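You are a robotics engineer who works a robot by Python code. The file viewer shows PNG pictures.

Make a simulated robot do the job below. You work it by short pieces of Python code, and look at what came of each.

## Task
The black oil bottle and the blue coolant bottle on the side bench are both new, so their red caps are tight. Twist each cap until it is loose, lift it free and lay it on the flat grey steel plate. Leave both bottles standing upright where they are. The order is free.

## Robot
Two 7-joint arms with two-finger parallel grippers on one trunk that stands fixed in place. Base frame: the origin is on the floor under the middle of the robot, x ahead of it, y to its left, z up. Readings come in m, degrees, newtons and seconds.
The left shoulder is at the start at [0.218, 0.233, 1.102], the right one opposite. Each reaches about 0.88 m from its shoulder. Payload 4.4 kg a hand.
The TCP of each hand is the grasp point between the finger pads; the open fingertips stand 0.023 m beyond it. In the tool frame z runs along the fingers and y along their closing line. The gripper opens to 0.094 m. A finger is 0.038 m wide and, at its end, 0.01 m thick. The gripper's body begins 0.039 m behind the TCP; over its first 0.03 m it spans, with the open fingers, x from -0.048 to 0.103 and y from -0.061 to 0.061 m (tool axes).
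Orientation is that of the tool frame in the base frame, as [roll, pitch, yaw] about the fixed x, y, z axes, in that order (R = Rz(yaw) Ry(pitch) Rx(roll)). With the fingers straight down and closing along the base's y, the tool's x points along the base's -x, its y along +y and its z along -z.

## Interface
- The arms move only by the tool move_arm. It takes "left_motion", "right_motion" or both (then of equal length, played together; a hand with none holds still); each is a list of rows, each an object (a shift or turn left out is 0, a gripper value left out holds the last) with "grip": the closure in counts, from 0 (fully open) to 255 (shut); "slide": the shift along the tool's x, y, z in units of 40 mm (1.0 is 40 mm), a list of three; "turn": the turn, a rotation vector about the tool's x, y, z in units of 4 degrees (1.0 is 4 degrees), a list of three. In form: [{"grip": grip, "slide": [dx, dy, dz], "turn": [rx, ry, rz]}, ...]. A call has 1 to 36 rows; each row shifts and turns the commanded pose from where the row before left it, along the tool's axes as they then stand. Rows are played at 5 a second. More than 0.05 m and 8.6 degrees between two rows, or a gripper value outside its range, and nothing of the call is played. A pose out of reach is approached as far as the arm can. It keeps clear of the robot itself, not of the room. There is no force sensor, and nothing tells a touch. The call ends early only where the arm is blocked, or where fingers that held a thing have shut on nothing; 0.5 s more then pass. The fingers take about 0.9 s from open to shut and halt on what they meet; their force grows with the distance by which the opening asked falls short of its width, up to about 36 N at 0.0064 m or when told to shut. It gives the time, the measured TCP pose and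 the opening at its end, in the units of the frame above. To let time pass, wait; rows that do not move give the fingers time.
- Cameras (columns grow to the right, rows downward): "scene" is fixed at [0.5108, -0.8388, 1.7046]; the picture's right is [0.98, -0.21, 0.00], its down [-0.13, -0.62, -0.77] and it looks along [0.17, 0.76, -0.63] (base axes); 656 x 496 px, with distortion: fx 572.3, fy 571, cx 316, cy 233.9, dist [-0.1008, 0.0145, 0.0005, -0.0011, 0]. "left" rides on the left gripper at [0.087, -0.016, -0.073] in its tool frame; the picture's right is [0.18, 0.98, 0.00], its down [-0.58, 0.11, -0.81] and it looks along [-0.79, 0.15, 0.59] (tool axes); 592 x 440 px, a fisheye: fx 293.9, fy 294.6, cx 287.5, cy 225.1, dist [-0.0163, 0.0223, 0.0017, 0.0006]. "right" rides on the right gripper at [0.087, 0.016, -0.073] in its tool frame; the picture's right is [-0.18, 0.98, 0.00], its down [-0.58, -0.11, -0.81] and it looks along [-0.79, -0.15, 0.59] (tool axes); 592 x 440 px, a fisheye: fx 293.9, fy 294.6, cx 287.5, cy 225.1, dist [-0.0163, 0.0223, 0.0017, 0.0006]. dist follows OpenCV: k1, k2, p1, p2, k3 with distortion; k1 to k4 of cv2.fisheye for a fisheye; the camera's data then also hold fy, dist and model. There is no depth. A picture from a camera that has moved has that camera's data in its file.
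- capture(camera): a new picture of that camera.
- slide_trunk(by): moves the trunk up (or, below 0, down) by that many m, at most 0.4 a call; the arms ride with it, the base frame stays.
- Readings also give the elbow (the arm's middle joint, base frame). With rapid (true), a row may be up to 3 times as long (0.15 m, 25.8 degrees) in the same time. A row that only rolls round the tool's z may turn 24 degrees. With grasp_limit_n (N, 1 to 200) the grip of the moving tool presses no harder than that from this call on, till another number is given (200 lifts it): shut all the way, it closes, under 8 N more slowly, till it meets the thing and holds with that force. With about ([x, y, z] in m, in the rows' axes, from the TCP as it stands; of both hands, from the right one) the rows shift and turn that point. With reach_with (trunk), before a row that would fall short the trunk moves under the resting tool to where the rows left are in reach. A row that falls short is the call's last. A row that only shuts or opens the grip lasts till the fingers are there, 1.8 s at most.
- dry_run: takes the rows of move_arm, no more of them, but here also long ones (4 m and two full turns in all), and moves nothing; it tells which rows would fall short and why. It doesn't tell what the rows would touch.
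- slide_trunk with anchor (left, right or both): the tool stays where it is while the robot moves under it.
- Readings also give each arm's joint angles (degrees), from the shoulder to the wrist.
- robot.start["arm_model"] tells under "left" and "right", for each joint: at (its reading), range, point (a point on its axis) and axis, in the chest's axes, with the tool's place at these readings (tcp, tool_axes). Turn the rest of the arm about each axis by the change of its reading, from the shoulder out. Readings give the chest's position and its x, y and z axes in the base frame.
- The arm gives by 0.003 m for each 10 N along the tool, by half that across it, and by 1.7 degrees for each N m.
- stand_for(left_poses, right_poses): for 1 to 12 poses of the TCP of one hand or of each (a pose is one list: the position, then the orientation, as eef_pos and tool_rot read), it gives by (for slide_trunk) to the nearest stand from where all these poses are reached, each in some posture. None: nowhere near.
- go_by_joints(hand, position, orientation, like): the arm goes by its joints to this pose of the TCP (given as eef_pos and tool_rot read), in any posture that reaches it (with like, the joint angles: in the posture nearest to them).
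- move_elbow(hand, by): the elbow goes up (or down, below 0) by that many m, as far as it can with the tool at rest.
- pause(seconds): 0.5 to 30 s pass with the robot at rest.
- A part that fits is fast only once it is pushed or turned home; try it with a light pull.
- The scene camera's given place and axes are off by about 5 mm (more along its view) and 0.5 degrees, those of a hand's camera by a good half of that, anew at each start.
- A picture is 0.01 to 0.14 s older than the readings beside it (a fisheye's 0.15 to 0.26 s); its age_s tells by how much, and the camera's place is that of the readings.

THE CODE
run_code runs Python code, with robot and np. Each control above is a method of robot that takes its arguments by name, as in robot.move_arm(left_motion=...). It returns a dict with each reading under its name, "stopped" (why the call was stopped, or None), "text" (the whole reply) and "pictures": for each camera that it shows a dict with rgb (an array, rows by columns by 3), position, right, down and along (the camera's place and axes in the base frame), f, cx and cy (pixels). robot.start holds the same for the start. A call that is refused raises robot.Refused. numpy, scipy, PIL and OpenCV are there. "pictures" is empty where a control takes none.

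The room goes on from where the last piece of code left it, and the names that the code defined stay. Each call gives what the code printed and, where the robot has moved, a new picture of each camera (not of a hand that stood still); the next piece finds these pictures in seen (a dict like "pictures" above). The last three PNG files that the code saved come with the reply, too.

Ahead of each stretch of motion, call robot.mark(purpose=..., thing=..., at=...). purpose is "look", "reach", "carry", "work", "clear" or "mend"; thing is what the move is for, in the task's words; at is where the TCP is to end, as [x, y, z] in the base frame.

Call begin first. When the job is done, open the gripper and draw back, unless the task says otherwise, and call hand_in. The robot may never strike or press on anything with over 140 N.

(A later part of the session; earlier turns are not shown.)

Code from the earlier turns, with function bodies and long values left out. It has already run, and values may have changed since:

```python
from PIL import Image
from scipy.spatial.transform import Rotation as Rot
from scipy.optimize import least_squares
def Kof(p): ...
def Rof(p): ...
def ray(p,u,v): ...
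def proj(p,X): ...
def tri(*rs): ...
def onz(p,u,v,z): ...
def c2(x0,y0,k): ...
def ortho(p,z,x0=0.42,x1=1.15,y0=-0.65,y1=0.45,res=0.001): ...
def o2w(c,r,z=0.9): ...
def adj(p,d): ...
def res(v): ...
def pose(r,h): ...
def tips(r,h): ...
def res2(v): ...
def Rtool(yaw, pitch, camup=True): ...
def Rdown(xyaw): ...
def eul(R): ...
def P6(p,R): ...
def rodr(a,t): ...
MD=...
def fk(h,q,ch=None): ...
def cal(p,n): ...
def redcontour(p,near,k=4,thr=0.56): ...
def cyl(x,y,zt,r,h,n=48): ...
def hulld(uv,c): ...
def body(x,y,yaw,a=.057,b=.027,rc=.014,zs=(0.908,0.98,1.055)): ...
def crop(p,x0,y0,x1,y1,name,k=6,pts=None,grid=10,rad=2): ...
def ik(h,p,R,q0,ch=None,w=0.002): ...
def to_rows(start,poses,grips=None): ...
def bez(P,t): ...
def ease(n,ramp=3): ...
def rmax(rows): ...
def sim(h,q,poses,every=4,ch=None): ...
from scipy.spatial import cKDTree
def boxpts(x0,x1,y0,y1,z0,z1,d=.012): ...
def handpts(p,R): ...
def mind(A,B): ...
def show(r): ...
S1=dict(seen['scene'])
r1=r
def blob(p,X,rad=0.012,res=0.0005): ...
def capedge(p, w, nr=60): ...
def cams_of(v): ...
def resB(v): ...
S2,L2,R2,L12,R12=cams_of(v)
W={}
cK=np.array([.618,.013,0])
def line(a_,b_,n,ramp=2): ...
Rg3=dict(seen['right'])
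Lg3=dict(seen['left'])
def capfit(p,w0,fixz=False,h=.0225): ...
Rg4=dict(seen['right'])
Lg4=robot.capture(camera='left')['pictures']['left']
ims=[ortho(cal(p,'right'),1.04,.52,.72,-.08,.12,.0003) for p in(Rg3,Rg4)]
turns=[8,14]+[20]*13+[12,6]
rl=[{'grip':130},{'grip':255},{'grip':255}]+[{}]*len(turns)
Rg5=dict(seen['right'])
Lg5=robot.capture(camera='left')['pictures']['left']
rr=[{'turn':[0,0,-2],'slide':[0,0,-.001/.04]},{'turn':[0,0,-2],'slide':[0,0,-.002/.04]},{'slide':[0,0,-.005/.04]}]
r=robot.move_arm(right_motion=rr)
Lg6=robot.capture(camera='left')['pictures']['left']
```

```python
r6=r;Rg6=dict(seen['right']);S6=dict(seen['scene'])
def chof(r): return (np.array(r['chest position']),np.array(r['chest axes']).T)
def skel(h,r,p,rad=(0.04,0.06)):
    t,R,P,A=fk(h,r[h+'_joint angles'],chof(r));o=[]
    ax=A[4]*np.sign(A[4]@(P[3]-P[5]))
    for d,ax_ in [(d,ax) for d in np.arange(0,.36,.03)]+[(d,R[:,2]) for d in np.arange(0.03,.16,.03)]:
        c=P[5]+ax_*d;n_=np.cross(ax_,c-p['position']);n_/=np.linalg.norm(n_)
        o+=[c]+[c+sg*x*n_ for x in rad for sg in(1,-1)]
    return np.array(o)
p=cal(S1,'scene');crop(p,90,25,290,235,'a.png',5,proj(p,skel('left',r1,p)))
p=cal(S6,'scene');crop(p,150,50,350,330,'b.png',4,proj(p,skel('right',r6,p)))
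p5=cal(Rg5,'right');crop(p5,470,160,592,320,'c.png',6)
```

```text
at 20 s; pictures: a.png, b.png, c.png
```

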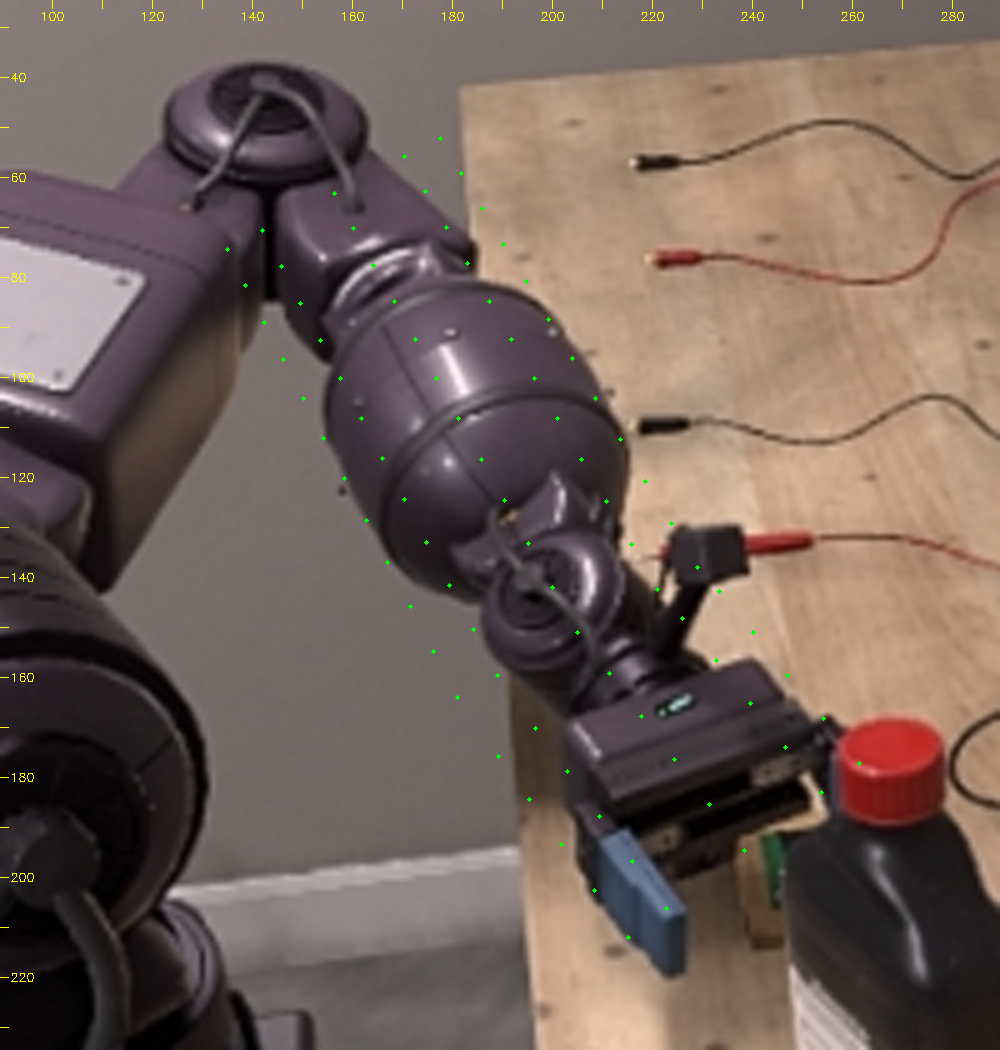

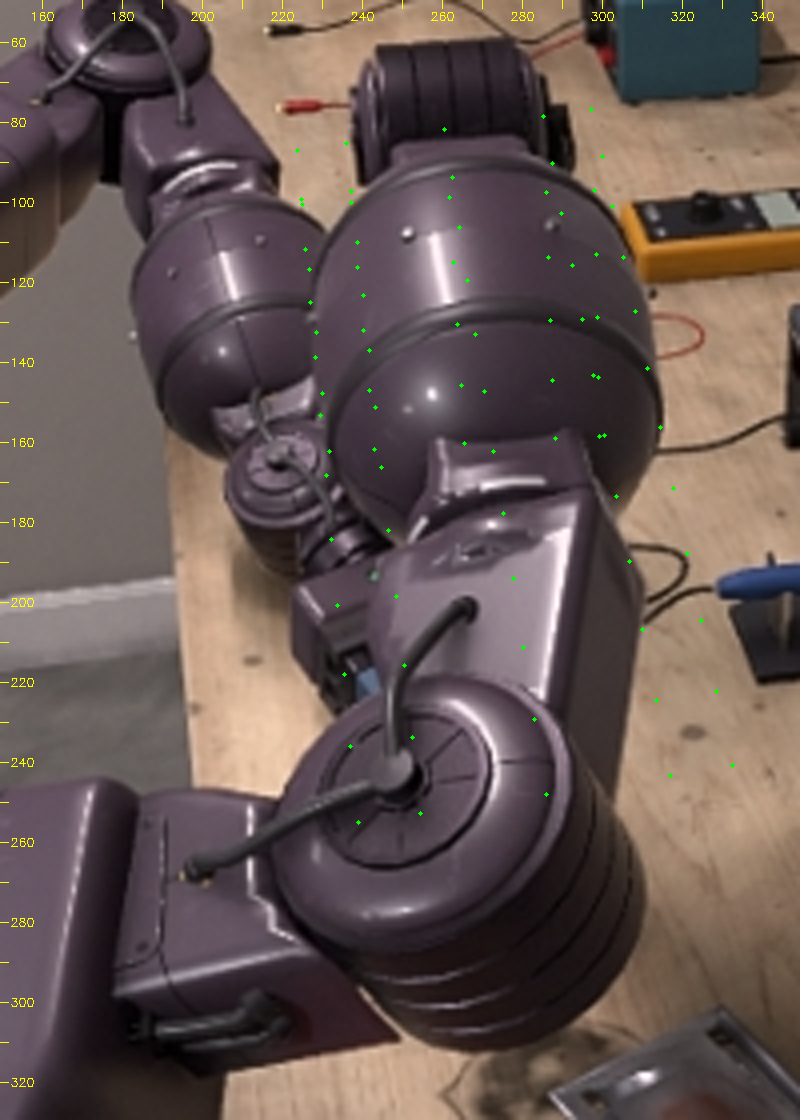

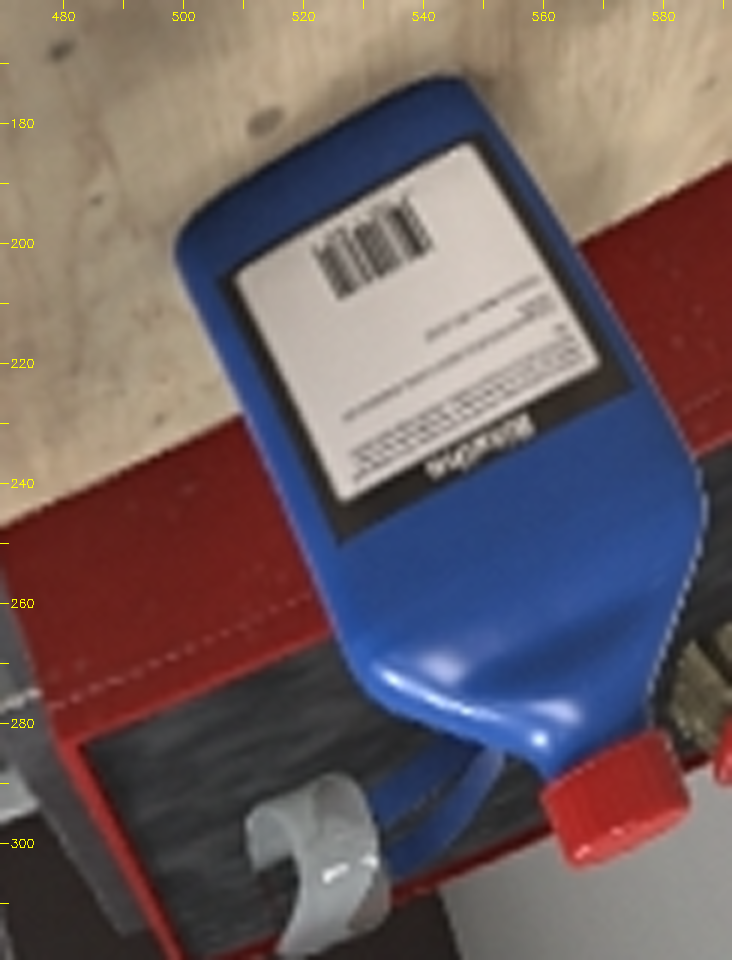

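```python
c=c2(470,160,6);b=c2(0,80,7);c_=c2(240,160,7)
print(tri(ray(L2,*b(215,235)),ray(R2,*c_(414,224)),ray(p5,*c(234,274))))
print(tri(ray(L2,*b(66,400)),ray(R2,*c_(416,462)),ray(p5,*c(340,505))))
nb=tri(ray(L2,*b(215,235)),ray(R2,*c_(414,224)),ray(p5,*c(234,274)))[0]
for P_,u1,u2 in((p5,c(234,274),c(471,141)),(L2,b(215,235),b(318,442))):
    d=onz(P_,*u2,nb[2])-onz(P_,*u1,nb[2]);print(d,np.degrees(np.arctan2(d[1],d[0])))
w0=[.794,-.453,1.127,.0185,.0225]
ce=[(P_,capedge(P_,w0)) for P_ in(S2,p5)]
f=least_squares(lambda w:np.concatenate([hulld(proj(P_,cyl(*w)),e) for P_,e in ce]),w0,loss='soft_l1',x_scale=.001,f_scale=.5);capB=f.x;print(capB,np.median(abs(f.fun)))
yawB=5.;uB=np.array([np.cos(np.radians(yawB)),np.sin(np.radians(yawB)),0]);nB=np.cross([0,0,1],uB);cBl=np.r_[capB[:2],0]
print('half thick',(nb-cBl)@nB)
for u in((176,250),(250,440),(330,625),(352,680),(385,715),(450,735),(520,760),(548,775),(705,500),(680,610),(655,680),(648,720)):
    o,d=ray(p5,*c(*u));X=o+d*((cBl-o)@nB)/(d@nB);print(round((X-cBl)@uB,4),round(X[2],4))
B=np.vstack([cyl(*capB),body(cBl[0],cBl[1],yawB,.057,.025,zs=(.904,.95,1.0,1.05))])
crop(S2,380,335,520,490,'a.png',6,proj(S2,B));crop(R2,240,160,340,290,'b.png',6,proj(R2,B));crop(p5,470,160,592,320,'c.png',6,proj(p5,B))
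```

```text
(array([ 0.7478, -0.4297,  0.931 ]), [0.0009, 0.0009, 0.0013])
(array([ 0.7478, -0.4308,  1.0125]), [0.0016, 0.0028, 0.0023])
[0.0874 0.0053 0.    ] 3.4774676969591987
[0.0841 0.0077 0.    ] 5.212812252407314
[ 0.7935 -0.4548  1.127   0.019   0.0223] 0.3423926799551964
half thick 0.02897555714942281
-0.0572 0.8964
-0.062 0.9682
-0.0612 1.033
-0.061 1.051
-0.0554 1.0647
-0.0395 1.0782
-0.023 1.0933
-0.0171 1.1006
0.0573 1.0514
0.0365 1.0757
0.0217 1.0899
0.0153 1.099
at 20 s; pictures: a.png, b.png, c.png
```

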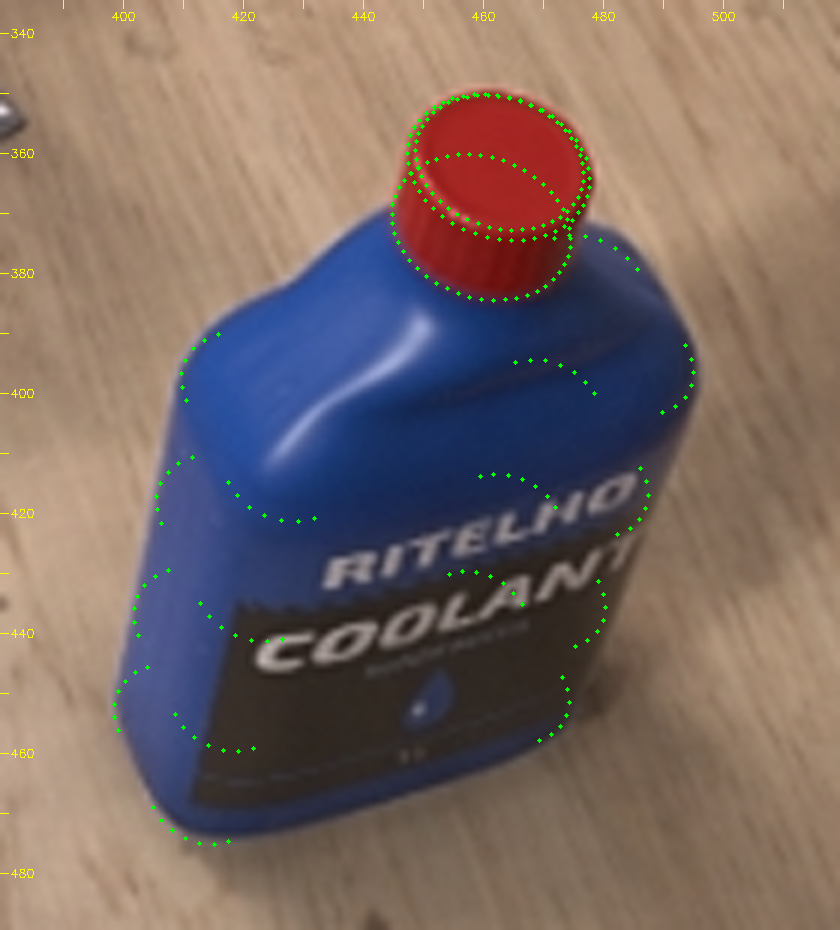

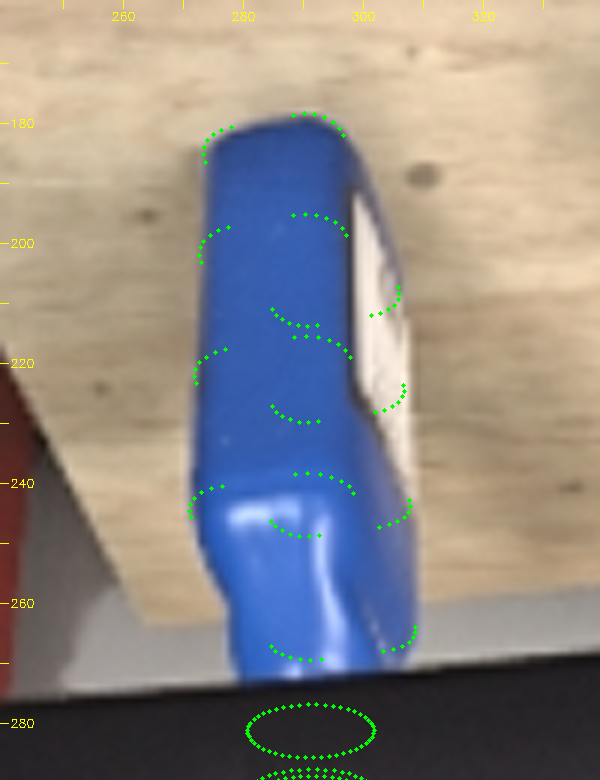

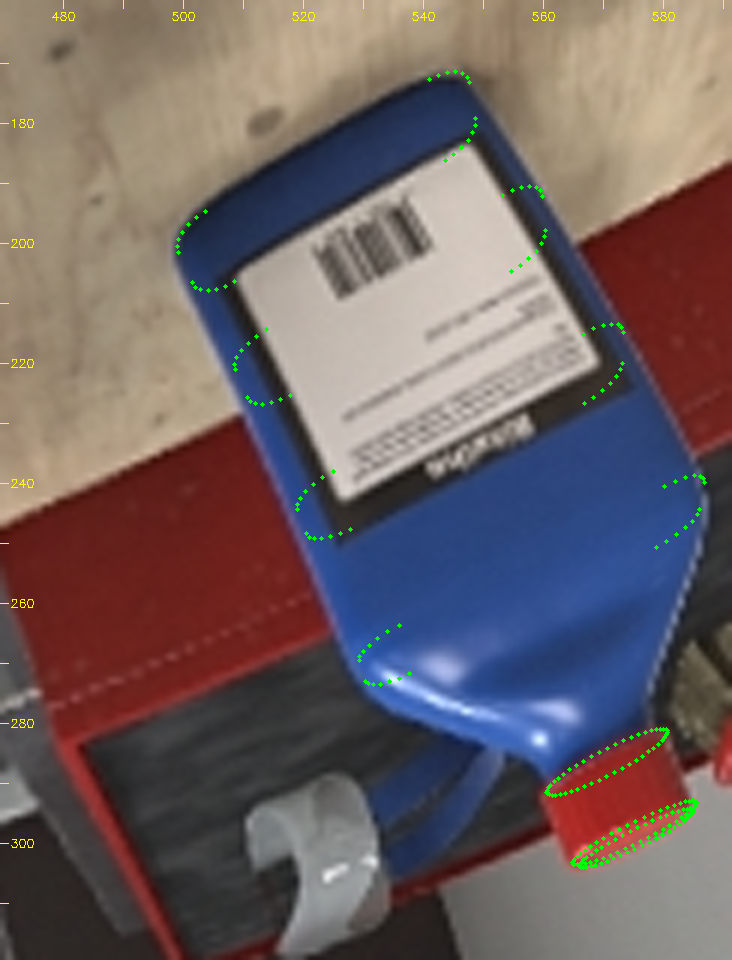

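```python
cBl=np.array([.7935,-.454,0])
VISE=np.vstack([boxpts(.435,.515,-.51,-.368,.99,1.025,.008),boxpts(.41,.53,-.48,-.40,.9,1.02,.008),boxpts(.53,.60,-.48,-.40,.9,.972,.008),boxpts(.47,.605,-.53,-.355,.9,.925,.008),boxpts(.39,.41,-.53,-.355,.94,.96,.008)])
def bottlepts(c,yaw,dz=0):
    o=[body(c[0],c[1],yaw,.058,.028,zs=np.arange(.902,1.056,.01)),body(c[0],c[1],yaw,.05,.026,zs=(1.065,)),body(c[0],c[1],yaw,.037,.023,zs=(1.078,)),cyl(c[0],c[1],1.127,.02,.035,16)]
    u=np.array([np.cos(np.radians(yaw)),np.sin(np.radians(yaw)),0]);n_=np.cross([0,0,1],u)
    o.append(np.array([np.r_[c[:2],z]+u*a_+n_*b_ for z in np.arange(.902,1.056,.01) for a_,b_ in [(a_,b_) for a_ in np.arange(-.04,.041,.01) for b_ in(-.028,.028)]+[(a_,b_) for a_ in(-.058,.058) for b_ in(-.007,0,.007)]]))
    return np.vstack(o)+[0,0,dz]
TV=cKDTree(VISE);TK=cKDTree(bottlepts(cK,-62));TB=cKDTree(bottlepts(cBl,yawB))
def handmodel(h,w=.094):
    sy=-1 if h=='left' else 1
    return np.vstack([boxpts(-.019,.019,w/2,w/2+.013,-.039,.023,.008),boxpts(-.019,.019,-w/2-.013,-w/2,-.039,.023,.008),boxpts(-.025,.025,-.061,.061,-.06,-.039,.008),boxpts(-.048,.035,-.061,.061,-.11,-.06,.008),boxpts(.07,.105,sy*.016-.018,sy*.016+.018,-.10,-.06,.008),boxpts(.035,.09,sy*.016-.012,sy*.016+.012,-.125,-.085,.008)])
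def spheres(h,q,ch=None):
    t,R,P,A=fk(h,q,ch);ax=A[4]*np.sign(A[4]@(P[3]-P[5]))
    o=[(P[5],.05),(P[3],.06)]+[(P[5]+ax*d,.066) for d in(.09,.12,.15,.17)]+[(P[5]+ax*d,.05) for d in(.04,.22,.26,.3)]+[(P[1]+(P[3]-P[1])*t_,.075) for t_ in(.3,.45,.6,.75)]
    return np.array([x[0] for x in o]),np.array([x[1] for x in o]),t,R
def clear(h,q,T,ch=None,w=.094):
    C,rad,t,R=spheres(h,q,ch)
    return round(float((T.query(C)[0]-rad).min()),3),round(float(T.query(handmodel(h,w)@R.T+t)[0].min()),3)
def ikz(h,p,R,q0,ez,ch=None):
    m=MD[h];lo,hi=m['rg'].T;q0=np.clip(q0,lo+.01,hi-.01)
    def f(q):
        pp,RR,P,_=fk(h,q,ch)
        return np.r_[(pp-p)*5,Rot.from_matrix(RR@R.T).as_rotvec(),.3*(P[3][2]-ez)]
    r_=least_squares(f,q0,bounds=(lo,hi),max_nfev=80)
    return r_.x,np.linalg.norm(r_.fun[:6])
def fam(name,h,p,R,q0,T,ezs=(1.05,1.1,1.15,1.2,1.25,1.3)):
    print(name)
    for ez in ezs:
        q,e=ikz(h,np.array(p),R,np.array(q0,float),ez);print('  ',q.round(0),round(e,3),fk(h,q)[2][3].round(3),clear(h,q,T))
fam('R side camup 15','right',cBl-uB*.031+[0,0,1.02],Rtool(5,15,True),[130,70,-60,90,90,-50,0],TV)
fam('R side camdown 30','right',cBl-uB*.04+[0,0,1.02],Rtool(5,30,False),[130,70,-60,90,90,-50,0],TV)
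fam('L place','left',[.678,-.20,.929],Rdown(180),[130,50,-60,70,-50,100,0],TK)
fam('L twist','left',[.65,-.20,1.17],Rdown(180),[150,50,-60,70,-50,100,0],TK,(1.2,1.25,1.3,1.35))
fam('L hold blue','left',[.54,-.20,1.0],Rtool(-70,12,True),[110,50,-80,100,0,-20,-70],TK)
```

```text
R side camup 15
   [  32.   89.    3.  110.   34.  -29. -124.] 0.0 [ 0.288 -0.608  1.05 ] (-0.03, 0.049)
   [  32.   98.   -4.  110.   25.  -25. -107.] 0.0 [ 0.29  -0.607  1.1  ] (-0.017, 0.049)
   [ 45. 106. -23. 111.  10. -22. -86.] 0.0 [ 0.296 -0.598  1.15 ] (-0.003, 0.049)
   [ 162.  107. -147.  111.   -8.  -22.  -67.] 0.0 [ 0.306 -0.587  1.189] (0.007, 0.049)
   [ 162.  107. -147.  111.   -8.  -22.  -67.] 0.001 [ 0.306 -0.587  1.189] (0.007, 0.05)
   [ 162.  107. -147.  111.   -8.  -22.  -67.] 0.002 [ 0.306 -0.587  1.189] (0.007, 0.05)
R side camdown 30
   [ 37.  89.   5. 109.  59. -45.  34.] 0.0 [ 0.298 -0.605  1.05 ] (-0.006, 0.014)
   [ 35.  97.  -0. 109.  60. -37.  41.] 0.0 [ 0.295 -0.606  1.1  ] (0.012, 0.014)
   [ 41. 105. -13. 109.  59. -29.  49.] 0.0 [ 0.295 -0.598  1.15 ] (0.026, 0.014)
   [ 169.  108. -147.  110.   50.  -24.   58.] 0.0 [ 0.3   -0.588  1.19 ] (0.037, 0.014)
   [ 169.  108. -147.  110.   50.  -24.   58.] 0.001 [ 0.3   -0.588  1.19 ] (0.037, 0.014)
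   [ 169.  108. -147.  110.   49.  -24.   58.] 0.002 [ 0.3   -0.588  1.19 ] (0.037, 0.014)
L place
   [ 118.   13.  -65.   68. -101.   98. -102.] 0.0 [0.579 0.13  1.05 ] (-0.054, 0.094)
   [ 126.   16.  -78.   68.  -88.   88. -101.] 0.0 [0.582 0.134 1.1  ] (-0.044, 0.094)
   [ 134.   17.  -92.   69.  -75.   79. -102.] 0.0 [0.576 0.127 1.15 ] (-0.042, 0.094)
   [ 143.   16. -107.   68.  -59.   69. -107.] 0.0 [0.558 0.107 1.2  ] (-0.015, 0.094)
   [ 155.    9. -127.   68.  -34.   58. -118.] 0.0 [0.519 0.065 1.25 ] (0.019, 0.094)
   [ 164.   -1. -147.   68.   -3.   53. -135.] 0.001 [0.466 0.008 1.272] (0.056, 0.094)
L twist
   [ 139.   15.  -57.   60.  -86.  112. -101.] 0.0 [0.559 0.108 1.2  ] (0.053, 0.131)
   [ 148.   19.  -74.   61.  -70.  102. -103.] 0.0 [0.544 0.12  1.25 ] (0.104, 0.131)
   [ 157.   20.  -93.   61.  -53.   92. -109.] 0.0 [0.516 0.119 1.3  ] (0.136, 0.131)
   [ 170.   16. -118.   60.  -28.   82. -120.] 0.0 [0.464 0.093 1.35 ] (0.171, 0.131)
L hold blue
   [ 113.   36.  -79.  124.    8.  -44. -100.] 0.0 [0.592 0.279 1.05 ] (-0.026, 0.064)
   [121.  37. -87. 124.   2. -43. -87.] 0.0 [0.595 0.272 1.1  ] (-0.027, 0.064)
   [130.  37. -95. 124.  -4. -43. -74.] 0.0 [0.591 0.258 1.15 ] (-0.021, 0.064)
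   [ 138.   35. -104.  124.  -10.  -44.  -61.] 0.0 [0.581 0.238 1.2  ] (-0.011, 0.064)
   [ 147.   32. -113.  124.  -16.  -47.  -46.] 0.0 [0.562 0.209 1.25 ] (0.005, 0.064)
   [ 158.   27. -122.  123.  -21.  -51.  -30.] 0.0 [0.53  0.167 1.3  ] (0.022, 0.064)
at 20 s; pictures: none, as the robot has not moved
```

```python
from scipy.optimize import minimize
CH=chof(r6)
def best(yaw,pitch,z,d=.038,mg=2):
    lo,hi=MD['left']['rg'].T;R=Rtool(yaw,pitch,True);u=np.array([np.cos(np.radians(yaw)),np.sin(np.radians(yaw)),0])
    def f(q):
        pp,RR,P,_=fk('left',q)
        return np.r_[(pp+u*d-cBl)[:2],(pp[2]-z)*20,5*Rot.from_matrix(RR@R.T).as_rotvec()]
    o=min((least_squares(f,q0,bounds=(lo+mg,hi-mg)) for q0 in([120,-10,-80,20,0,-10,-70.],[110,-15,-60,15,-40,10,-50.])),key=lambda x:x.cost)
    pp=fk('left',o.x)[0];return o.x.round(0),(pp+u*d).round(3),round(float(np.linalg.norm(o.fun[:2])),3),clear('left',o.x,TV),clear('left',o.x,TK)
for yaw in(-20,-25,-30,-40,-50,-60):
    print(yaw,*best(yaw,8,1.01))
for yaw in(-25,-35,-45,-55,-65):
    u=np.array([np.cos(np.radians(yaw)),np.sin(np.radians(yaw)),0]);out=[]
    for dr in(100,115,130):
        dv=np.array([np.cos(np.radians(dr)),np.sin(np.radians(dr)),0]);lo,hi=0,.16
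        for i in range(6):
            m=(lo+hi)/2;by=robot.stand_for(left_poses=[P6(cBl+dv*m-u*.038+[0,0,1.01],Rtool(yaw,8,True))])['by']
            if by is None: lo=m
            else: hi=m;bb=by
        out.append((dr,round(hi,3),bb))
    print(yaw,out)
```

```text
-20 [ 133.  -21.  -90.   20. -161.   48.   93.] [ 0.788 -0.442  1.01 ] 0.013 (0.016, 0.023) (0.088, 0.288)
-25 [132. -21. -90.  18.  18. -41. -88.] [ 0.792 -0.452  1.01 ] 0.002 (0.019, 0.028) (0.086, 0.29)
-30 [131. -16. -87.  27.  14. -39. -88.] [ 0.793 -0.454  1.01 ] 0.0 (0.029, 0.031) (0.054, 0.285)
-40 [ 137.   -9. -107.   37.   20.  -29.  -72.] [ 0.793 -0.454  1.01 ] 0.0 (0.054, 0.037) (0.037, 0.276)
-50 [131.  -5. -93.  39.   8. -20. -80.] [ 0.794 -0.454  1.01 ] 0.0 (0.083, 0.054) (-0.005, 0.275)
-60 [132.  -3. -99.  37. -20.  -7. -47.] [ 0.794 -0.454  1.01 ] 0.0 (0.108, 0.079) (-0.014, 0.28)
-25 [(100, 0.117, 0.0), (115, 0.115, 0.1), (130, 0.122, 0.1)]
-35 [(100, 0.082, 0.0), (115, 0.092, 0.0), (130, 0.1, 0.1)]
-45 [(100, 0.05, 0.0), (115, 0.048, 0.0), (130, 0.053, 0.0)]
-55 [(100, 0.05, 0.0), (115, 0.05, 0.0), (130, 0.053, 0.0)]
-65 [(100, 0.055, 0.0), (115, 0.053, 0.0), (130, 0.055, 0.0)]
at 20 s; pictures: scene
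```

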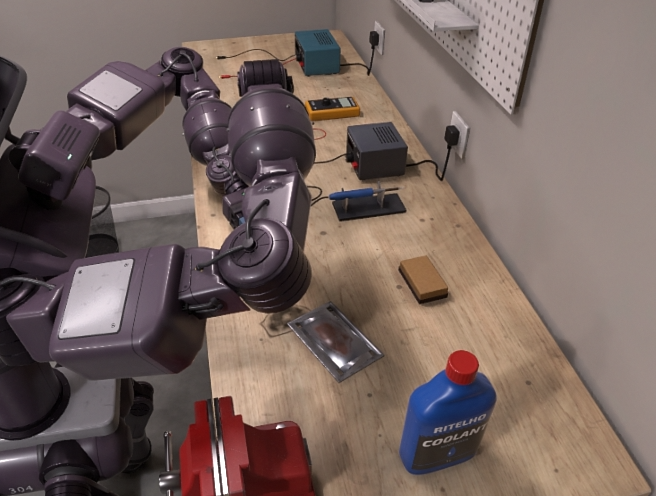

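```python
aL,aR=pose(r6,'left'),pose(r6,'right')
def U(yaw): return np.array([np.cos(np.radians(yaw)),np.sin(np.radians(yaw)),0])
def Z(z): return np.array([0,0,z],float)
for yaw in(-20,-25,-30,-35,-45,-50):
  for pitch,z in((8,1.01),(15,1.02)):
    Rg=Rtool(yaw,pitch,True);g=cBl-U(yaw)*.035+Z(z);dv=U(125)
    wl=[(aL[0]-aL[1][:,2]*.07,aL[1]),(np.array([.50,.07,1.06]),Rtool(-65,15)),(np.array([.49,-.08,1.08]),Rtool(-60,15)),(np.array([.6,-.25,1.06]),Rtool(-50,pitch))]+[(g+dv*m,Rg) for m in np.arange(.12,-.001,-.01)]
    wr=[(aR[0]+Z(.06),aR[1]),(np.array([.75,-.3,1.25]),Rdown(0)),(cBl+Z(1.2),Rdown(-90)),(cBl+Z(1.13),Rdown(180))];wr+=[wr[-1]]*(len(wl)-4)
    print(yaw,pitch,robot.dry_run(left_motion=to_rows(aL,wl),right_motion=to_rows(aR,wr))['text'][:330])
```

```text
-20 8 left hand would fall short: row 2, 3, 4, 5, 6, 7, 8, 9, 10, 11, 12, 13, 14, 15, 16, 17 (row 2: joint 4, 7 at its end (1 is at the shoulder); short by 0.071 m and 2.0 degrees; no clear posture reaches the last pose from here; with reach_with the robot looks for a place from which the rows are in reach)
-20 15 left hand would fall short: row 2, 3, 4, 5, 6, 7, 8, 9, 10, 11, 12, 13, 14, 15, 16, 17 (row 2: joint 4, 7 at its end (1 is at the shoulder); short by 0.071 m and 2.0 degrees; no clear posture reaches the last pose from here; with reach_with the robot looks for a place from which the rows are in reach)
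-25 8 left hand would fall short: row 2, 3, 4, 5, 7, 8, 9, 10, 11, 12, 13, 14, 15, 16, 17 (row 2: joint 4, 7 at its end (1 is at the shoulder); short by 0.071 m and 2.0 degrees; no clear posture reaches the last pose from here; with reach_with the robot looks for a place from which the rows are in reach)
-25 15 left hand would fall short: row 2, 3, 4, 5, 6, 7, 8, 9, 10, 11, 12, 13, 14, 15, 16, 17 (row 2: joint 4, 7 at its end (1 is at the shoulder); short by 0.071 m and 2.0 degrees; no clear posture reaches the last pose from here; with reach_with the robot looks for a place from which the rows are in reach)
-30 8 left hand would fall short: row 2, 3, 4, 5, 9, 10, 11, 12, 13, 14, 15, 16, 17 (row 2: joint 4, 7 at its end (1 is at the shoulder); short by 0.071 m and 2.0 degrees; no clear posture reaches the last pose from here; with reach_with the robot looks for a place from which the rows are in reach)
-30 15 left hand would fall short: row 2, 3, 4, 5, 8, 9, 10, 11, 12, 13, 14, 15, 16, 17 (row 2: joint 4, 7 at its end (1 is at the shoulder); short by 0.071 m and 2.0 degrees; no clear posture reaches the last pose from here; with reach_with the robot looks for a place from which the rows are in reach)
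-35 8 left hand would fall short: row 2, 3, 4, 7, 10, 11, 12, 13, 14, 15, 16, 17 (row 2: joint 4, 7 at its end (1 is at the shoulder); short by 0.071 m and 2.0 degrees; no clear posture reaches the last pose from here; with reach_with the robot looks for a place from which the rows are in reach)
-35 15 left hand would fall short: row 2, 3, 4, 8, 9, 10, 11, 12, 13, 14, 15, 16, 17 (row 2: joint 4, 7 at its end (1 is at the shoulder); short by 0.071 m and 2.0 degrees; no clear posture reaches the last pose from here; with reach_with the robot looks for a place from which the rows are in reach)
-45 8 left hand would fall short: row 2, 3, 4, 9, 12, 13, 14, 15, 16, 17 (row 2: joint 4, 7 at its end (1 is at the shoulder); short by 0.071 m and 2.0 degrees; no clear posture reaches the last pose from here; with reach_with the robot looks for a place from which the rows are in reach)
-45 15 left hand would fall short: row 2, 3, 4, 9, 11, 12, 13, 14, 15, 16, 17 (row 2: joint 4, 7 at its end (1 is at the shoulder); short by 0.071 m and 2.0 degrees; no clear posture reaches the last pose from here; with reach_with the robot looks for a place from which the rows are in reach)
-50 8 left hand would fall short: row 2, 3, 4, 10, 13, 14, 15, 16, 17 (row 2: joint 4, 7 at its end (1 is at the shoulder); short by 0.071 m and 2.0 degrees; no clear posture reaches the last pose from here; with reach_with the robot looks for a place from which the rows are in reach)
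-50 15 left hand would fall short: row 2, 3, 4, 11, 12, 13, 14, 15, 16, 17 (row 2: joint 4, 7 at its end (1 is at the shoulder); short by 0.071 m and 2.0 degrees; no clear posture reaches the last pose from here; with reach_with the robot looks for a place from which the rows are in reach)
at 20 s; pictures: scene
```

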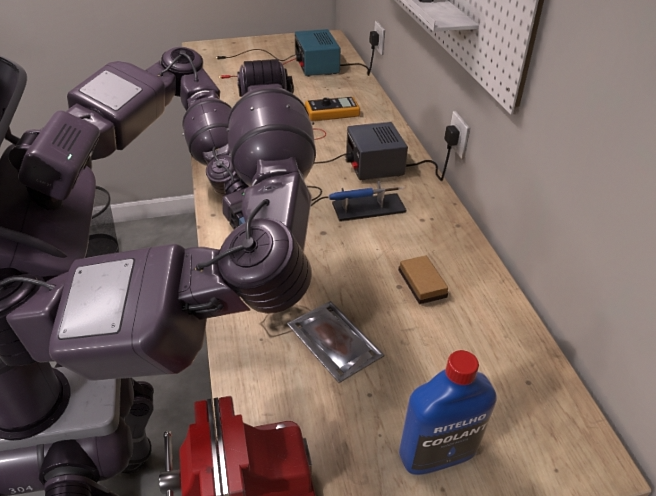

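```python
# where is the shoulder at other trunk heights? probe the reach boundary
def byof(poses): return robot.stand_for(right_poses=poses)['by']
def hi_pose(z): return P6([.2,-.33,z],Rtool(0,-80,True))
for z in np.arange(1.85,2.3,.04): print(round(z,2),byof([hi_pose(z)]),end='; ')
print()
PC=np.mean([W[k] for k in('pl1','pl2','pl3','pl4')],0);uP=U(-67)
pA=np.r_[(PC-uP*.033)[:2],0];pB=np.r_[(PC+uP*.033)[:2],0];print(PC,pA,pB)
def arc(P,n,ramp=3):
    ts=np.linspace(0,1,400);C=np.array([bez(P,t) for t in ts]);sl=np.r_[0,np.cumsum(np.linalg.norm(np.diff(C,axis=0),axis=1))]
    return [bez(P,np.interp(e*sl[-1],sl,ts)) for e in ease(n,ramp)]
top=aR[0]+Z(.028)
ps=[(aR[0]+Z(.012),aR[1]),(top,aR[1])]
path=arc([top,top+Z(.04),pA+Z(1.24),pA+Z(1.10),pA+Z(.94)],18,2)
ps+=[(p_,Rdown(73.3-140*(i+1)/18)) for i,p_ in enumerate(path)]
q=np.array(r6['right_joint angles'])
for p_,R_ in ps:
    q,e=ik('right',p_,R_,q);print(p_.round(3),q.round(0),fk('right',q)[2][3].round(3),clear('right',q,TV),clear('right',q,TK,w=.04))
```

```text
1.85 0.1; 1.89 0.1; 1.93 0.1; 1.97 0.2; 2.01 0.2; 2.05 0.2; 2.09 0.2; 2.13 0.2; 2.17 None; 2.21 None; 2.25 None; 2.29 None; 
[ 0.6941 -0.204   0.9025] [ 0.6812 -0.1736  0.    ] [ 0.707  -0.2344  0.    ]
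[0.617 0.014 1.153] [ 136.   47.  -64.   99.  110. -105. -167.] [ 0.567 -0.315  1.216] (0.092, 0.392) (0.113, 0.004)
[0.617 0.014 1.169] [ 137.   47.  -64.   97.  111. -106. -167.] [ 0.564 -0.312  1.224] (0.097, 0.396) (0.125, 0.02)
[0.618 0.011 1.177] [ 138.   47.  -64.   97.  112. -106. -160.] [ 0.561 -0.314  1.23 ] (0.1, 0.39) (0.134, 0.027)
[ 0.622 -0.001  1.187] [ 139.   49.  -65.   96.  113. -107. -154.] [ 0.556 -0.323  1.237] (0.101, 0.378) (0.147, 0.038)
[ 0.63  -0.024  1.195] [ 140.   52.  -65.   96.  114. -107. -149.] [ 0.55  -0.341  1.241] (0.099, 0.358) (0.162, 0.045)
[ 0.638 -0.048  1.198] [ 140.   55.  -66.   96.  114. -108. -144.] [ 0.542 -0.36   1.242] (0.096, 0.337) (0.175, 0.048)
[ 0.646 -0.071  1.195] [ 139.   58.  -67.   97.  114. -108. -139.] [ 0.535 -0.379  1.24 ] (0.092, 0.316) (0.186, 0.057)
[ 0.654 -0.094  1.187] [ 138.   61.  -68.   98.  114. -107. -134.] [ 0.528 -0.397  1.236] (0.087, 0.294) (0.191, 0.071)
[ 0.661 -0.115  1.175] [ 137.   64.  -69.   99.  113. -106. -129.] [ 0.521 -0.414  1.231] (0.083, 0.272) (0.19, 0.086)
[ 0.667 -0.132  1.158] [ 136.   67.  -70.  100.  112. -104. -123.] [ 0.515 -0.429  1.223] (0.078, 0.251) (0.185, 0.096)
[ 0.672 -0.146  1.137] [ 134.   69.  -72.  102.  111. -102. -117.] [ 0.51  -0.441  1.216] (0.074, 0.232) (0.177, 0.093)
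[ 0.675 -0.156  1.114] [ 132.   70.  -73.  103.  110. -100. -110.] [ 0.506 -0.451  1.208] (0.069, 0.216) (0.168, 0.09)
[ 0.677 -0.163  1.09 ] [ 131.   71.  -75.  105.  108.  -97. -103.] [ 0.503 -0.458  1.199] (0.065, 0.202) (0.158, 0.089)
[ 0.679 -0.168  1.066] [129.  72. -76. 106. 106. -95. -96.] [ 0.502 -0.464  1.191] (0.06, 0.184) (0.149, 0.087)
[ 0.68  -0.171  1.041] [127.  72. -78. 108. 105. -92. -88.] [ 0.502 -0.467  1.183] (0.055, 0.166) (0.14, 0.076)
[ 0.681 -0.172  1.015] [125.  72. -79. 109. 103. -89. -80.] [ 0.502 -0.47   1.174] (0.05, 0.151) (0.133, 0.069)
[ 0.681 -0.173  0.99 ] [123.  72. -80. 109. 101. -87. -72.] [ 0.504 -0.471  1.165] (0.044, 0.141) (0.12, 0.071)
[ 0.681 -0.174  0.965] [122.  72. -82. 110.  99. -84. -64.] [ 0.506 -0.471  1.156] (0.038, 0.137) (0.107, 0.078)
[ 0.681 -0.174  0.948] [120.  71. -83. 110.  98. -83. -56.] [ 0.507 -0.471  1.15 ] (0.034, 0.139) (0.099, 0.086)
[ 0.681 -0.174  0.94 ] [120.  71. -83. 110.  97. -82. -48.] [ 0.508 -0.471  1.147] (0.033, 0.135) (0.096, 0.089)
at 20 s; pictures: scene
```

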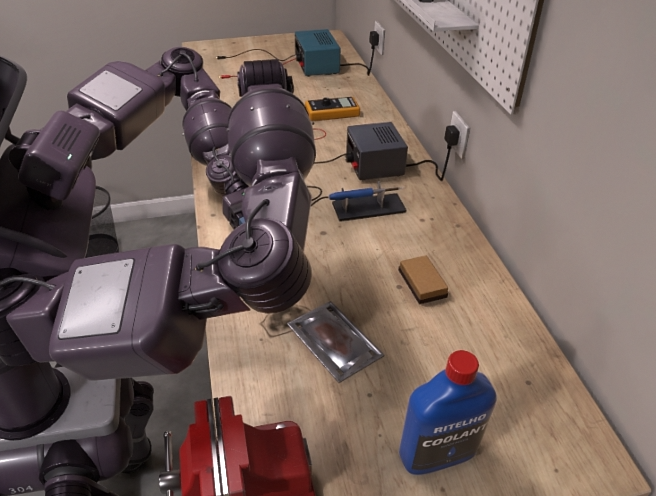

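```python
def probe(force,want):
    Wp=[]
    for yaw,pitch in((0,30),(0,0),(0,-30),(0,-60),(-60,20),(-60,-30),(-100,0),(-100,-40),(-30,50)):
        R=Rtool(yaw,pitch,True);c0=np.array([.15,-.235,1.1+want]);lo,hi=.6,1.05
        for i in range(7):
            m=(lo+hi)/2;by=byof(force+[P6(c0+R[:,2]*m,R)])
            if by is not None and abs(by-want)<.01: lo=m
            else: hi=m
        Wp.append(c0+R[:,2]*(lo-.162))
    Wp=np.array(Wp);f=least_squares(lambda w:np.linalg.norm(Wp-w[:3],axis=1)-w[3],[.15,-.235,1.1+want,.68],loss='soft_l1',f_scale=.004)
    print(want,f.x,f.fun.round(3))
probe([],0.0);probe([hi_pose(1.88)],0.1);probe([hi_pose(2.0)],0.2)
```

```text
code30:7: UserWarning: Gimbal lock detected. Setting third angle to zero since it is not possible to uniquely determine all angles.
  m=(lo+hi)/2;by=byof(force+[P6(c0+R[:,2]*m,R)])
0.0 [ 0.3208 -0.2833  1.0586  0.5886] [-0.006 -0.002  0.042 -0.001  0.006 -0.048 -0.013  0.017  0.003]
0.1 [ 0.2143 -0.2783  1.1675  0.5951] [-0.002  0.01   0.047 -0.007 -0.001 -0.052  0.066  0.    -0.002]
0.2 [ 0.0499 -0.2448  1.3608  0.6678] [-0.    -0.014  0.024 -0.    -0.021  0.004  0.006 -0.018  0.002]
at 20 s; pictures: scene
```

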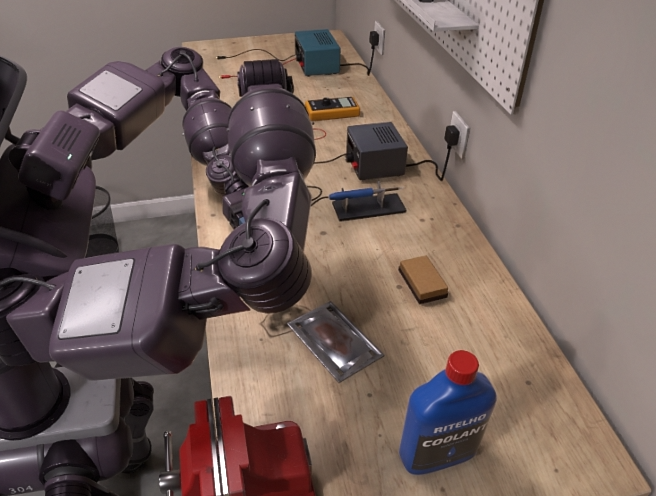

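```python
robot.mark(purpose='carry',thing='red cap of the black oil bottle',at=list(map(float,pA+Z(.929))))
r=robot.move_elbow(hand='right',by=0.075);show(r)
assert r['stopped'] is None
aL,aR=pose(r,'left'),pose(r,'right')
top=aR[0]+Z(.026)
ps=[(aR[0]+Z(.010),aR[1]),(top,aR[1])]
path=arc([top,top+Z(.04),pA+Z(1.22),pA+Z(1.10),pA+Z(.975)],16,2)
ps+=[(p_,Rdown(73.3-130*(i+1)/16)) for i,p_ in enumerate(path)]
backL=(aL[0]-aL[1][:,2]*.085+Z(.01),aL[1])
pl=[aL]*8+line(aL,backL,10)
rl=to_rows(aL,pl,[255,255,255,95,75,50,20,0]+[0]*10);rr=to_rows(aR,ps)
d=robot.dry_run(left_motion=rl,right_motion=rr)['text'];print(d,rmax(rl),rmax(rr))
assert d.startswith('every')
r=robot.move_arm(left_motion=rl,right_motion=rr);show(r);print(ps[-1][0])
```

```text
{'stopped': None, 'time': 21.6, 'left_eef_pos': [0.6071, 0.0378, 0.9876], 'left_tool_rot': [-179.9, -77.9, -67.5], 'left_gripper_width': 0.0582, 'left_joint angles': [112.8, 77.7, -89.9, 135.0, -21.5, -16.6, -71.4], 'left_elbow': [0.4774, 0.507, 1.1279], 'right_eef_pos': [0.617, 0.0131, 1.141], 'right_tool_rot': [180.0, 0.2, 73.1], 'right_gripper_width': 0.0388, 'right_joint angles': [149.1, 51.0, -84.5, 100.2, 119.2, -91.2, -172.3], 'right_elbow': [0.5343, -0.3236, 1.2814], 'trunk travel left (down, up)': [-0.094, 0.294], 'chest position': [0.1709, -0.0008, 1.0844], 'chest axes': [[0.8392, 0.0, -0.5439], [0.0, 1.0, 0.0], [0.5439, 0.0, 0.8392]]}
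every row is in reach (np.float64(0.011), np.float64(0.0)) (np.float64(0.0258), np.float64(8.13))
{'stopped': None, 'time': 26.1, 'left_eef_pos': [0.5727, 0.1166, 1.0152], 'left_tool_rot': [179.8, -78.1, -66.9], 'left_gripper_width': 0.0936, 'left_joint angles': [100.6, 94.6, -76.0, 141.9, -28.3, -6.0, -64.0], 'left_elbow': [0.3817, 0.5719, 1.1393], 'right_eef_pos': [0.6822, -0.1735, 0.979], 'right_tool_rot': [180.0, -0.3, -56.6], 'right_gripper_width': 0.0388, 'right_joint angles': [141.2, 71.3, -106.3, 109.6, 107.3, -73.3, -62.0], 'right_elbow': [0.4939, -0.4528, 1.2313], "left joints allow a turn about the tool's z of": [150.0, -350.0], "right joints allow a turn about the tool's z of": [250.0, -110.0], 'trunk travel left (down, up)': [-0.094, 0.294], 'chest position': [0.1701, -0.0007, 1.0855], 'chest axes': [[0.8406, -0.0001, -0.5417], [0.0, 1.0, -0.0001], [0.5417, 0.0, 0.8406]]}
[ 0.6812 -0.1736  0.975 ]
at 26 s; pictures: scene, right, left
```

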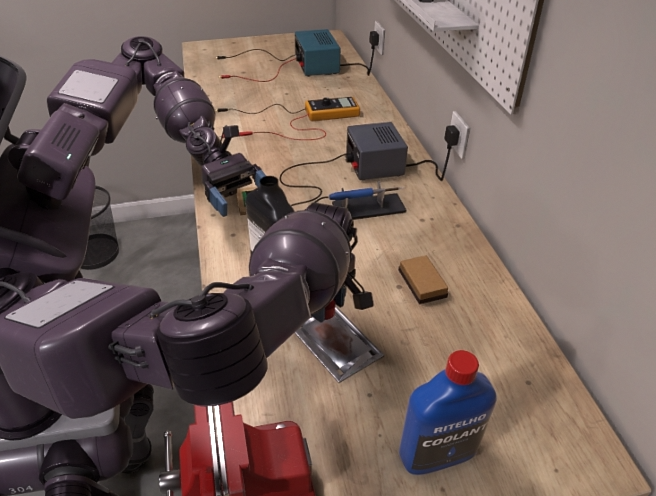

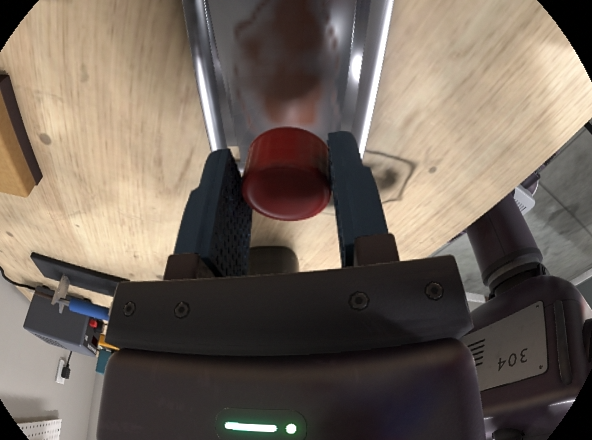

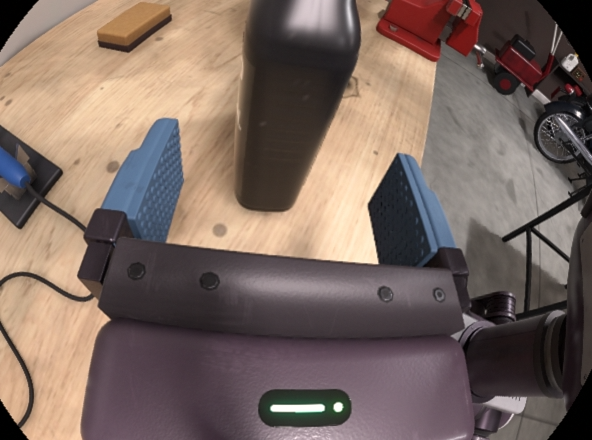

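```python
r7=r;Rg7=dict(seen['right']);S7=dict(seen['scene']);L7=dict(seen['left'])
def toolcam(pic,rd,h):
    p=cal(pic,h);pp,RR=pose(rd,h);q=dict(p);F=np.diag([1,-1,-1.])@RR.T   # frame: tool x, -y, -z (z up)
    q['position']=F@(p['position']-pp)
    for k in('right','down','along'): q[k]=F@p[k]
    return q
def cylt(w,r_=.0191,h=.0225):
    return (cyl(0,0,h/2,r_,h))@Rot.from_rotvec([w[3],w[4],0]).as_matrix().T+w[:3]
ims=[]
for pic,rd,w0 in((Rg6,r6,[0,-.0016,-.0023,.0191,.0225]),(Rg7,r7,[-.004,-.0016,-.009,.0191,.0225])):
    p=toolcam(pic,rd,'right');ce=capedge(p,w0,120)
    f=least_squares(lambda w:hulld(proj(p,cylt(w)),ce),[w0[0],w0[1],w0[2]-.011,0,0],loss='soft_l1',x_scale=[.001]*3+[.03]*2,f_scale=.5)
    print(f.x[:3],np.degrees(f.x[3:]),np.median(abs(f.fun)),cylt(f.x)[:,2].min())
    ims.append(crop(p,205,110,365,250,None,4,proj(p,cylt(f.x)),rad=1))
Image.fromarray(np.hstack(ims)).save('a.png')
p=cal(Rg7,'right');crop(p,150,0,450,250,'b.png',4,proj(p,np.vstack([np.linspace(W[a_],W[b_],20) for a_,b_ in(('pl1','pl2'),('pl2','pl3'),('pl4','pl1'))])))
crop(cal(S7,'scene'),235,160,395,390,'c.png',5)
```

```text
[ 0.0021 -0.0001 -0.0126] [ 0.0697 -2.4615] 0.26055043491853525 -0.024638833690001742
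[-0.0042 -0.0017 -0.0213] [-4.2419 -1.3568] 0.18579425751774536 -0.0340252064903218
at 26 s; pictures: a.png, b.png, c.png
```

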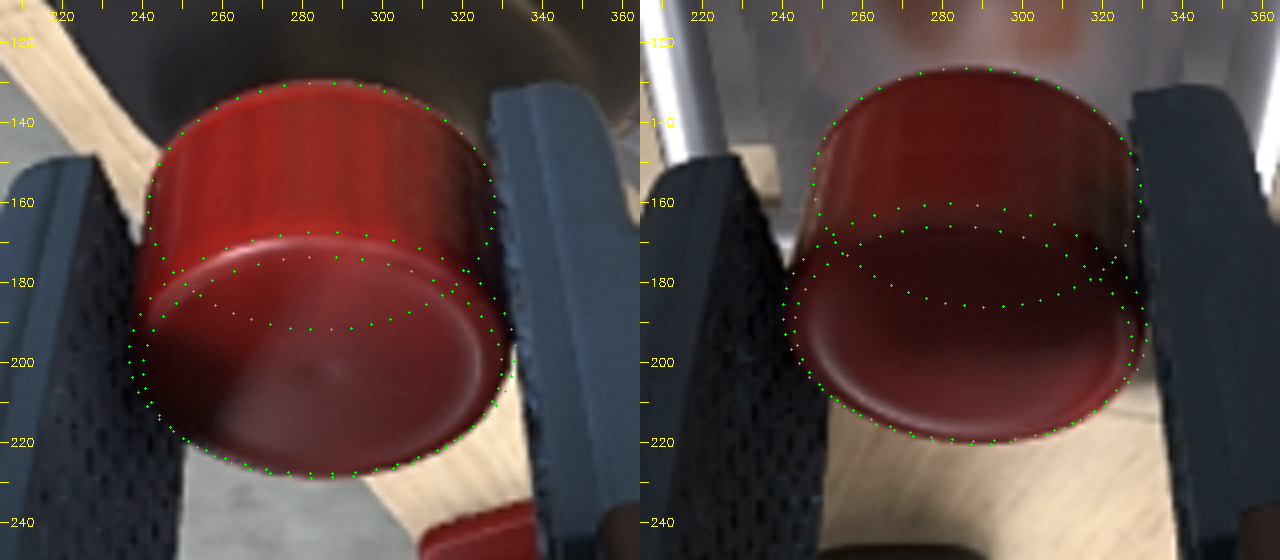

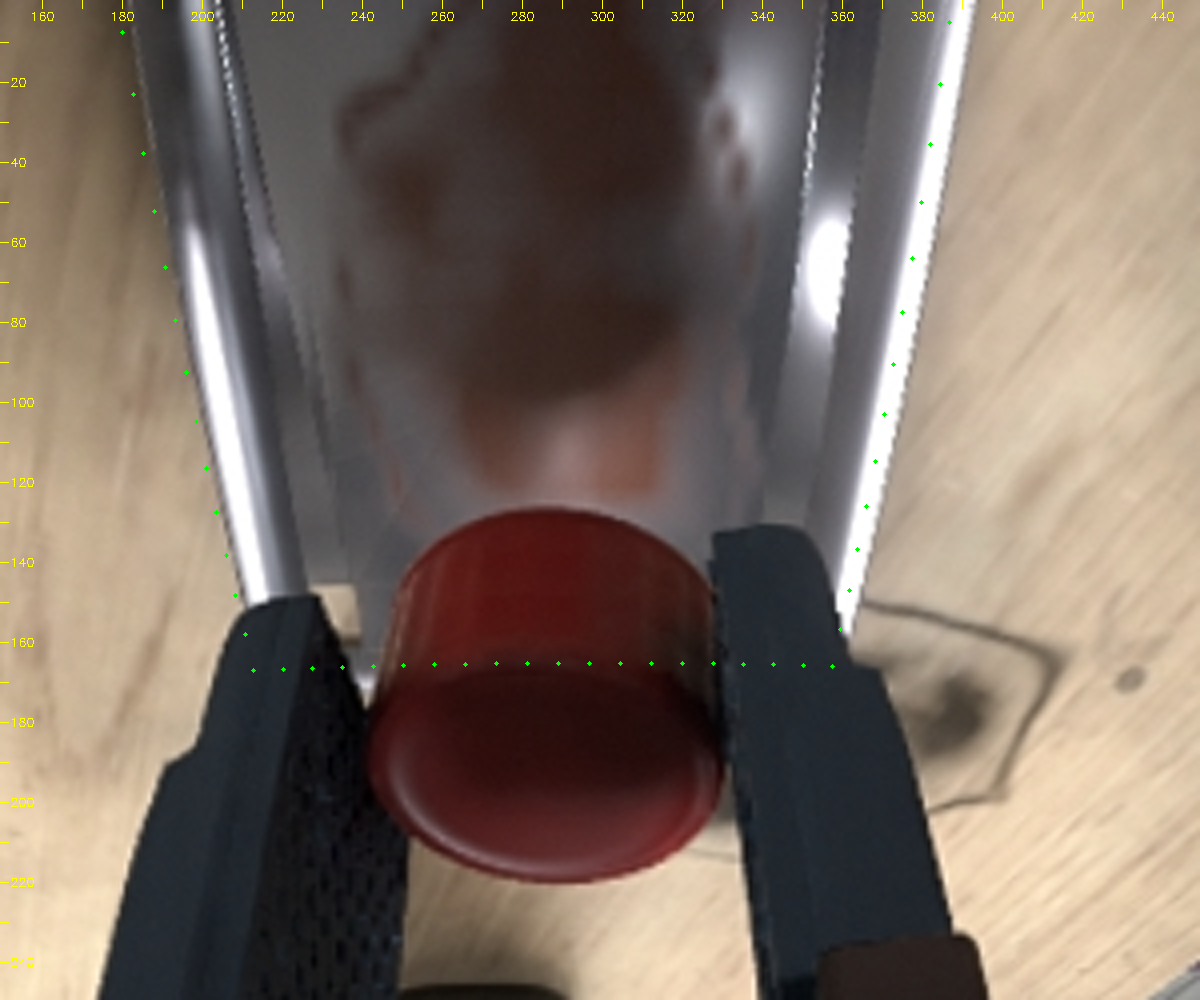

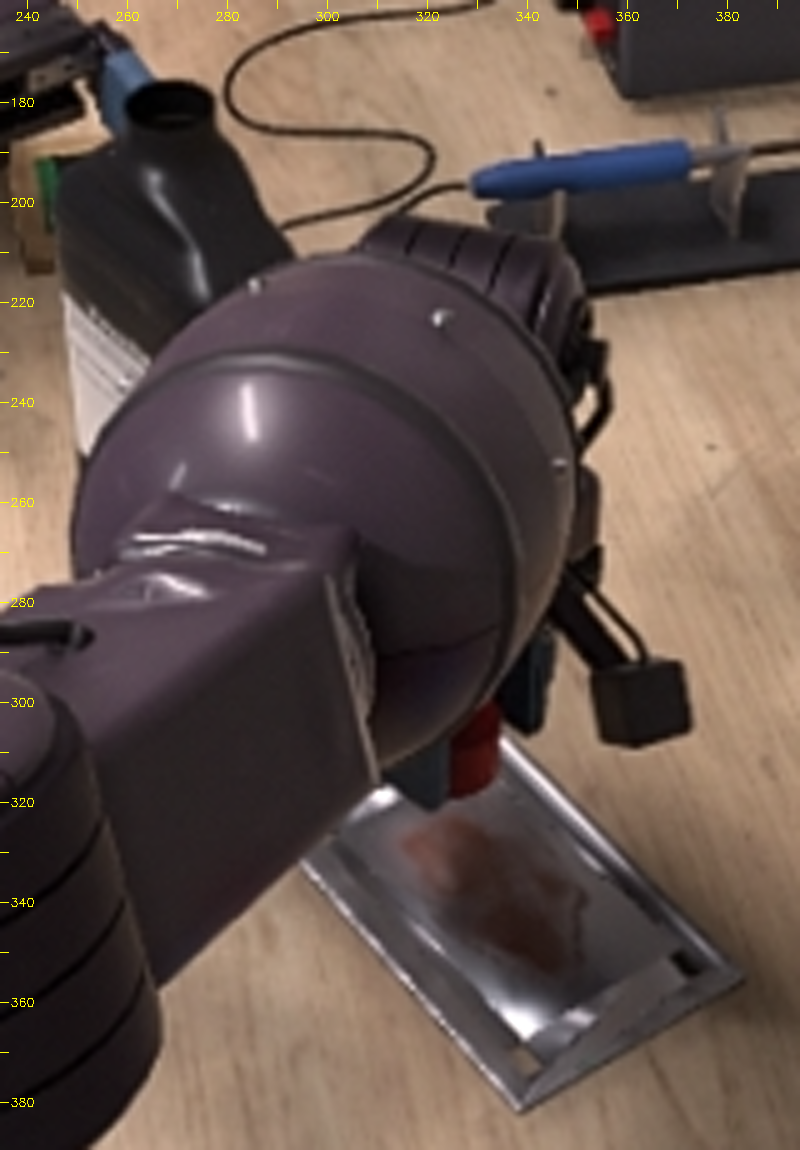

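```python
cp=robot.capture(camera='right');show(cp);print(cp['pictures']['right']['position'],Rg7['position'])
pp,RR=pose(r7,'right')
ps_=cal(S7,'scene');pr_=cal(cp['pictures']['right'],'right')
w0=list(pp+RR@np.array([-.004,.0016,.009]))+[.0191,.0225]
x,e=capfit(pr_,w0);print(x,e,RR.T@(x-pp))
im1=crop(ps_,300,285,360,335,None,12,np.vstack([proj(ps_,cyl(*x,.0191,.0225))[96:],proj(ps_,tips(r7,'right'))]))
Image.fromarray(im1).save('a.png')
crop(pr_,205,110,365,250,'b.png',5,proj(pr_,cyl(*x,.0191,.0225)),rad=1)
o,d=ray(ps_,268.7,180.6);print('mouth',o+d*((cK-o)[:2]@d[:2])/(d[:2]@d[:2]))
```

```text
{'stopped': None, 'taken': ''}
[ 0.7149 -0.2548  1.0523] [ 0.7149 -0.2548  1.0523]
[ 0.6783 -0.1707  0.9683] 0.51 [-0.0045  0.0017  0.0106]
mouth [0.6194 0.0128 1.1108]
at 26 s; pictures: a.png, b.png
```

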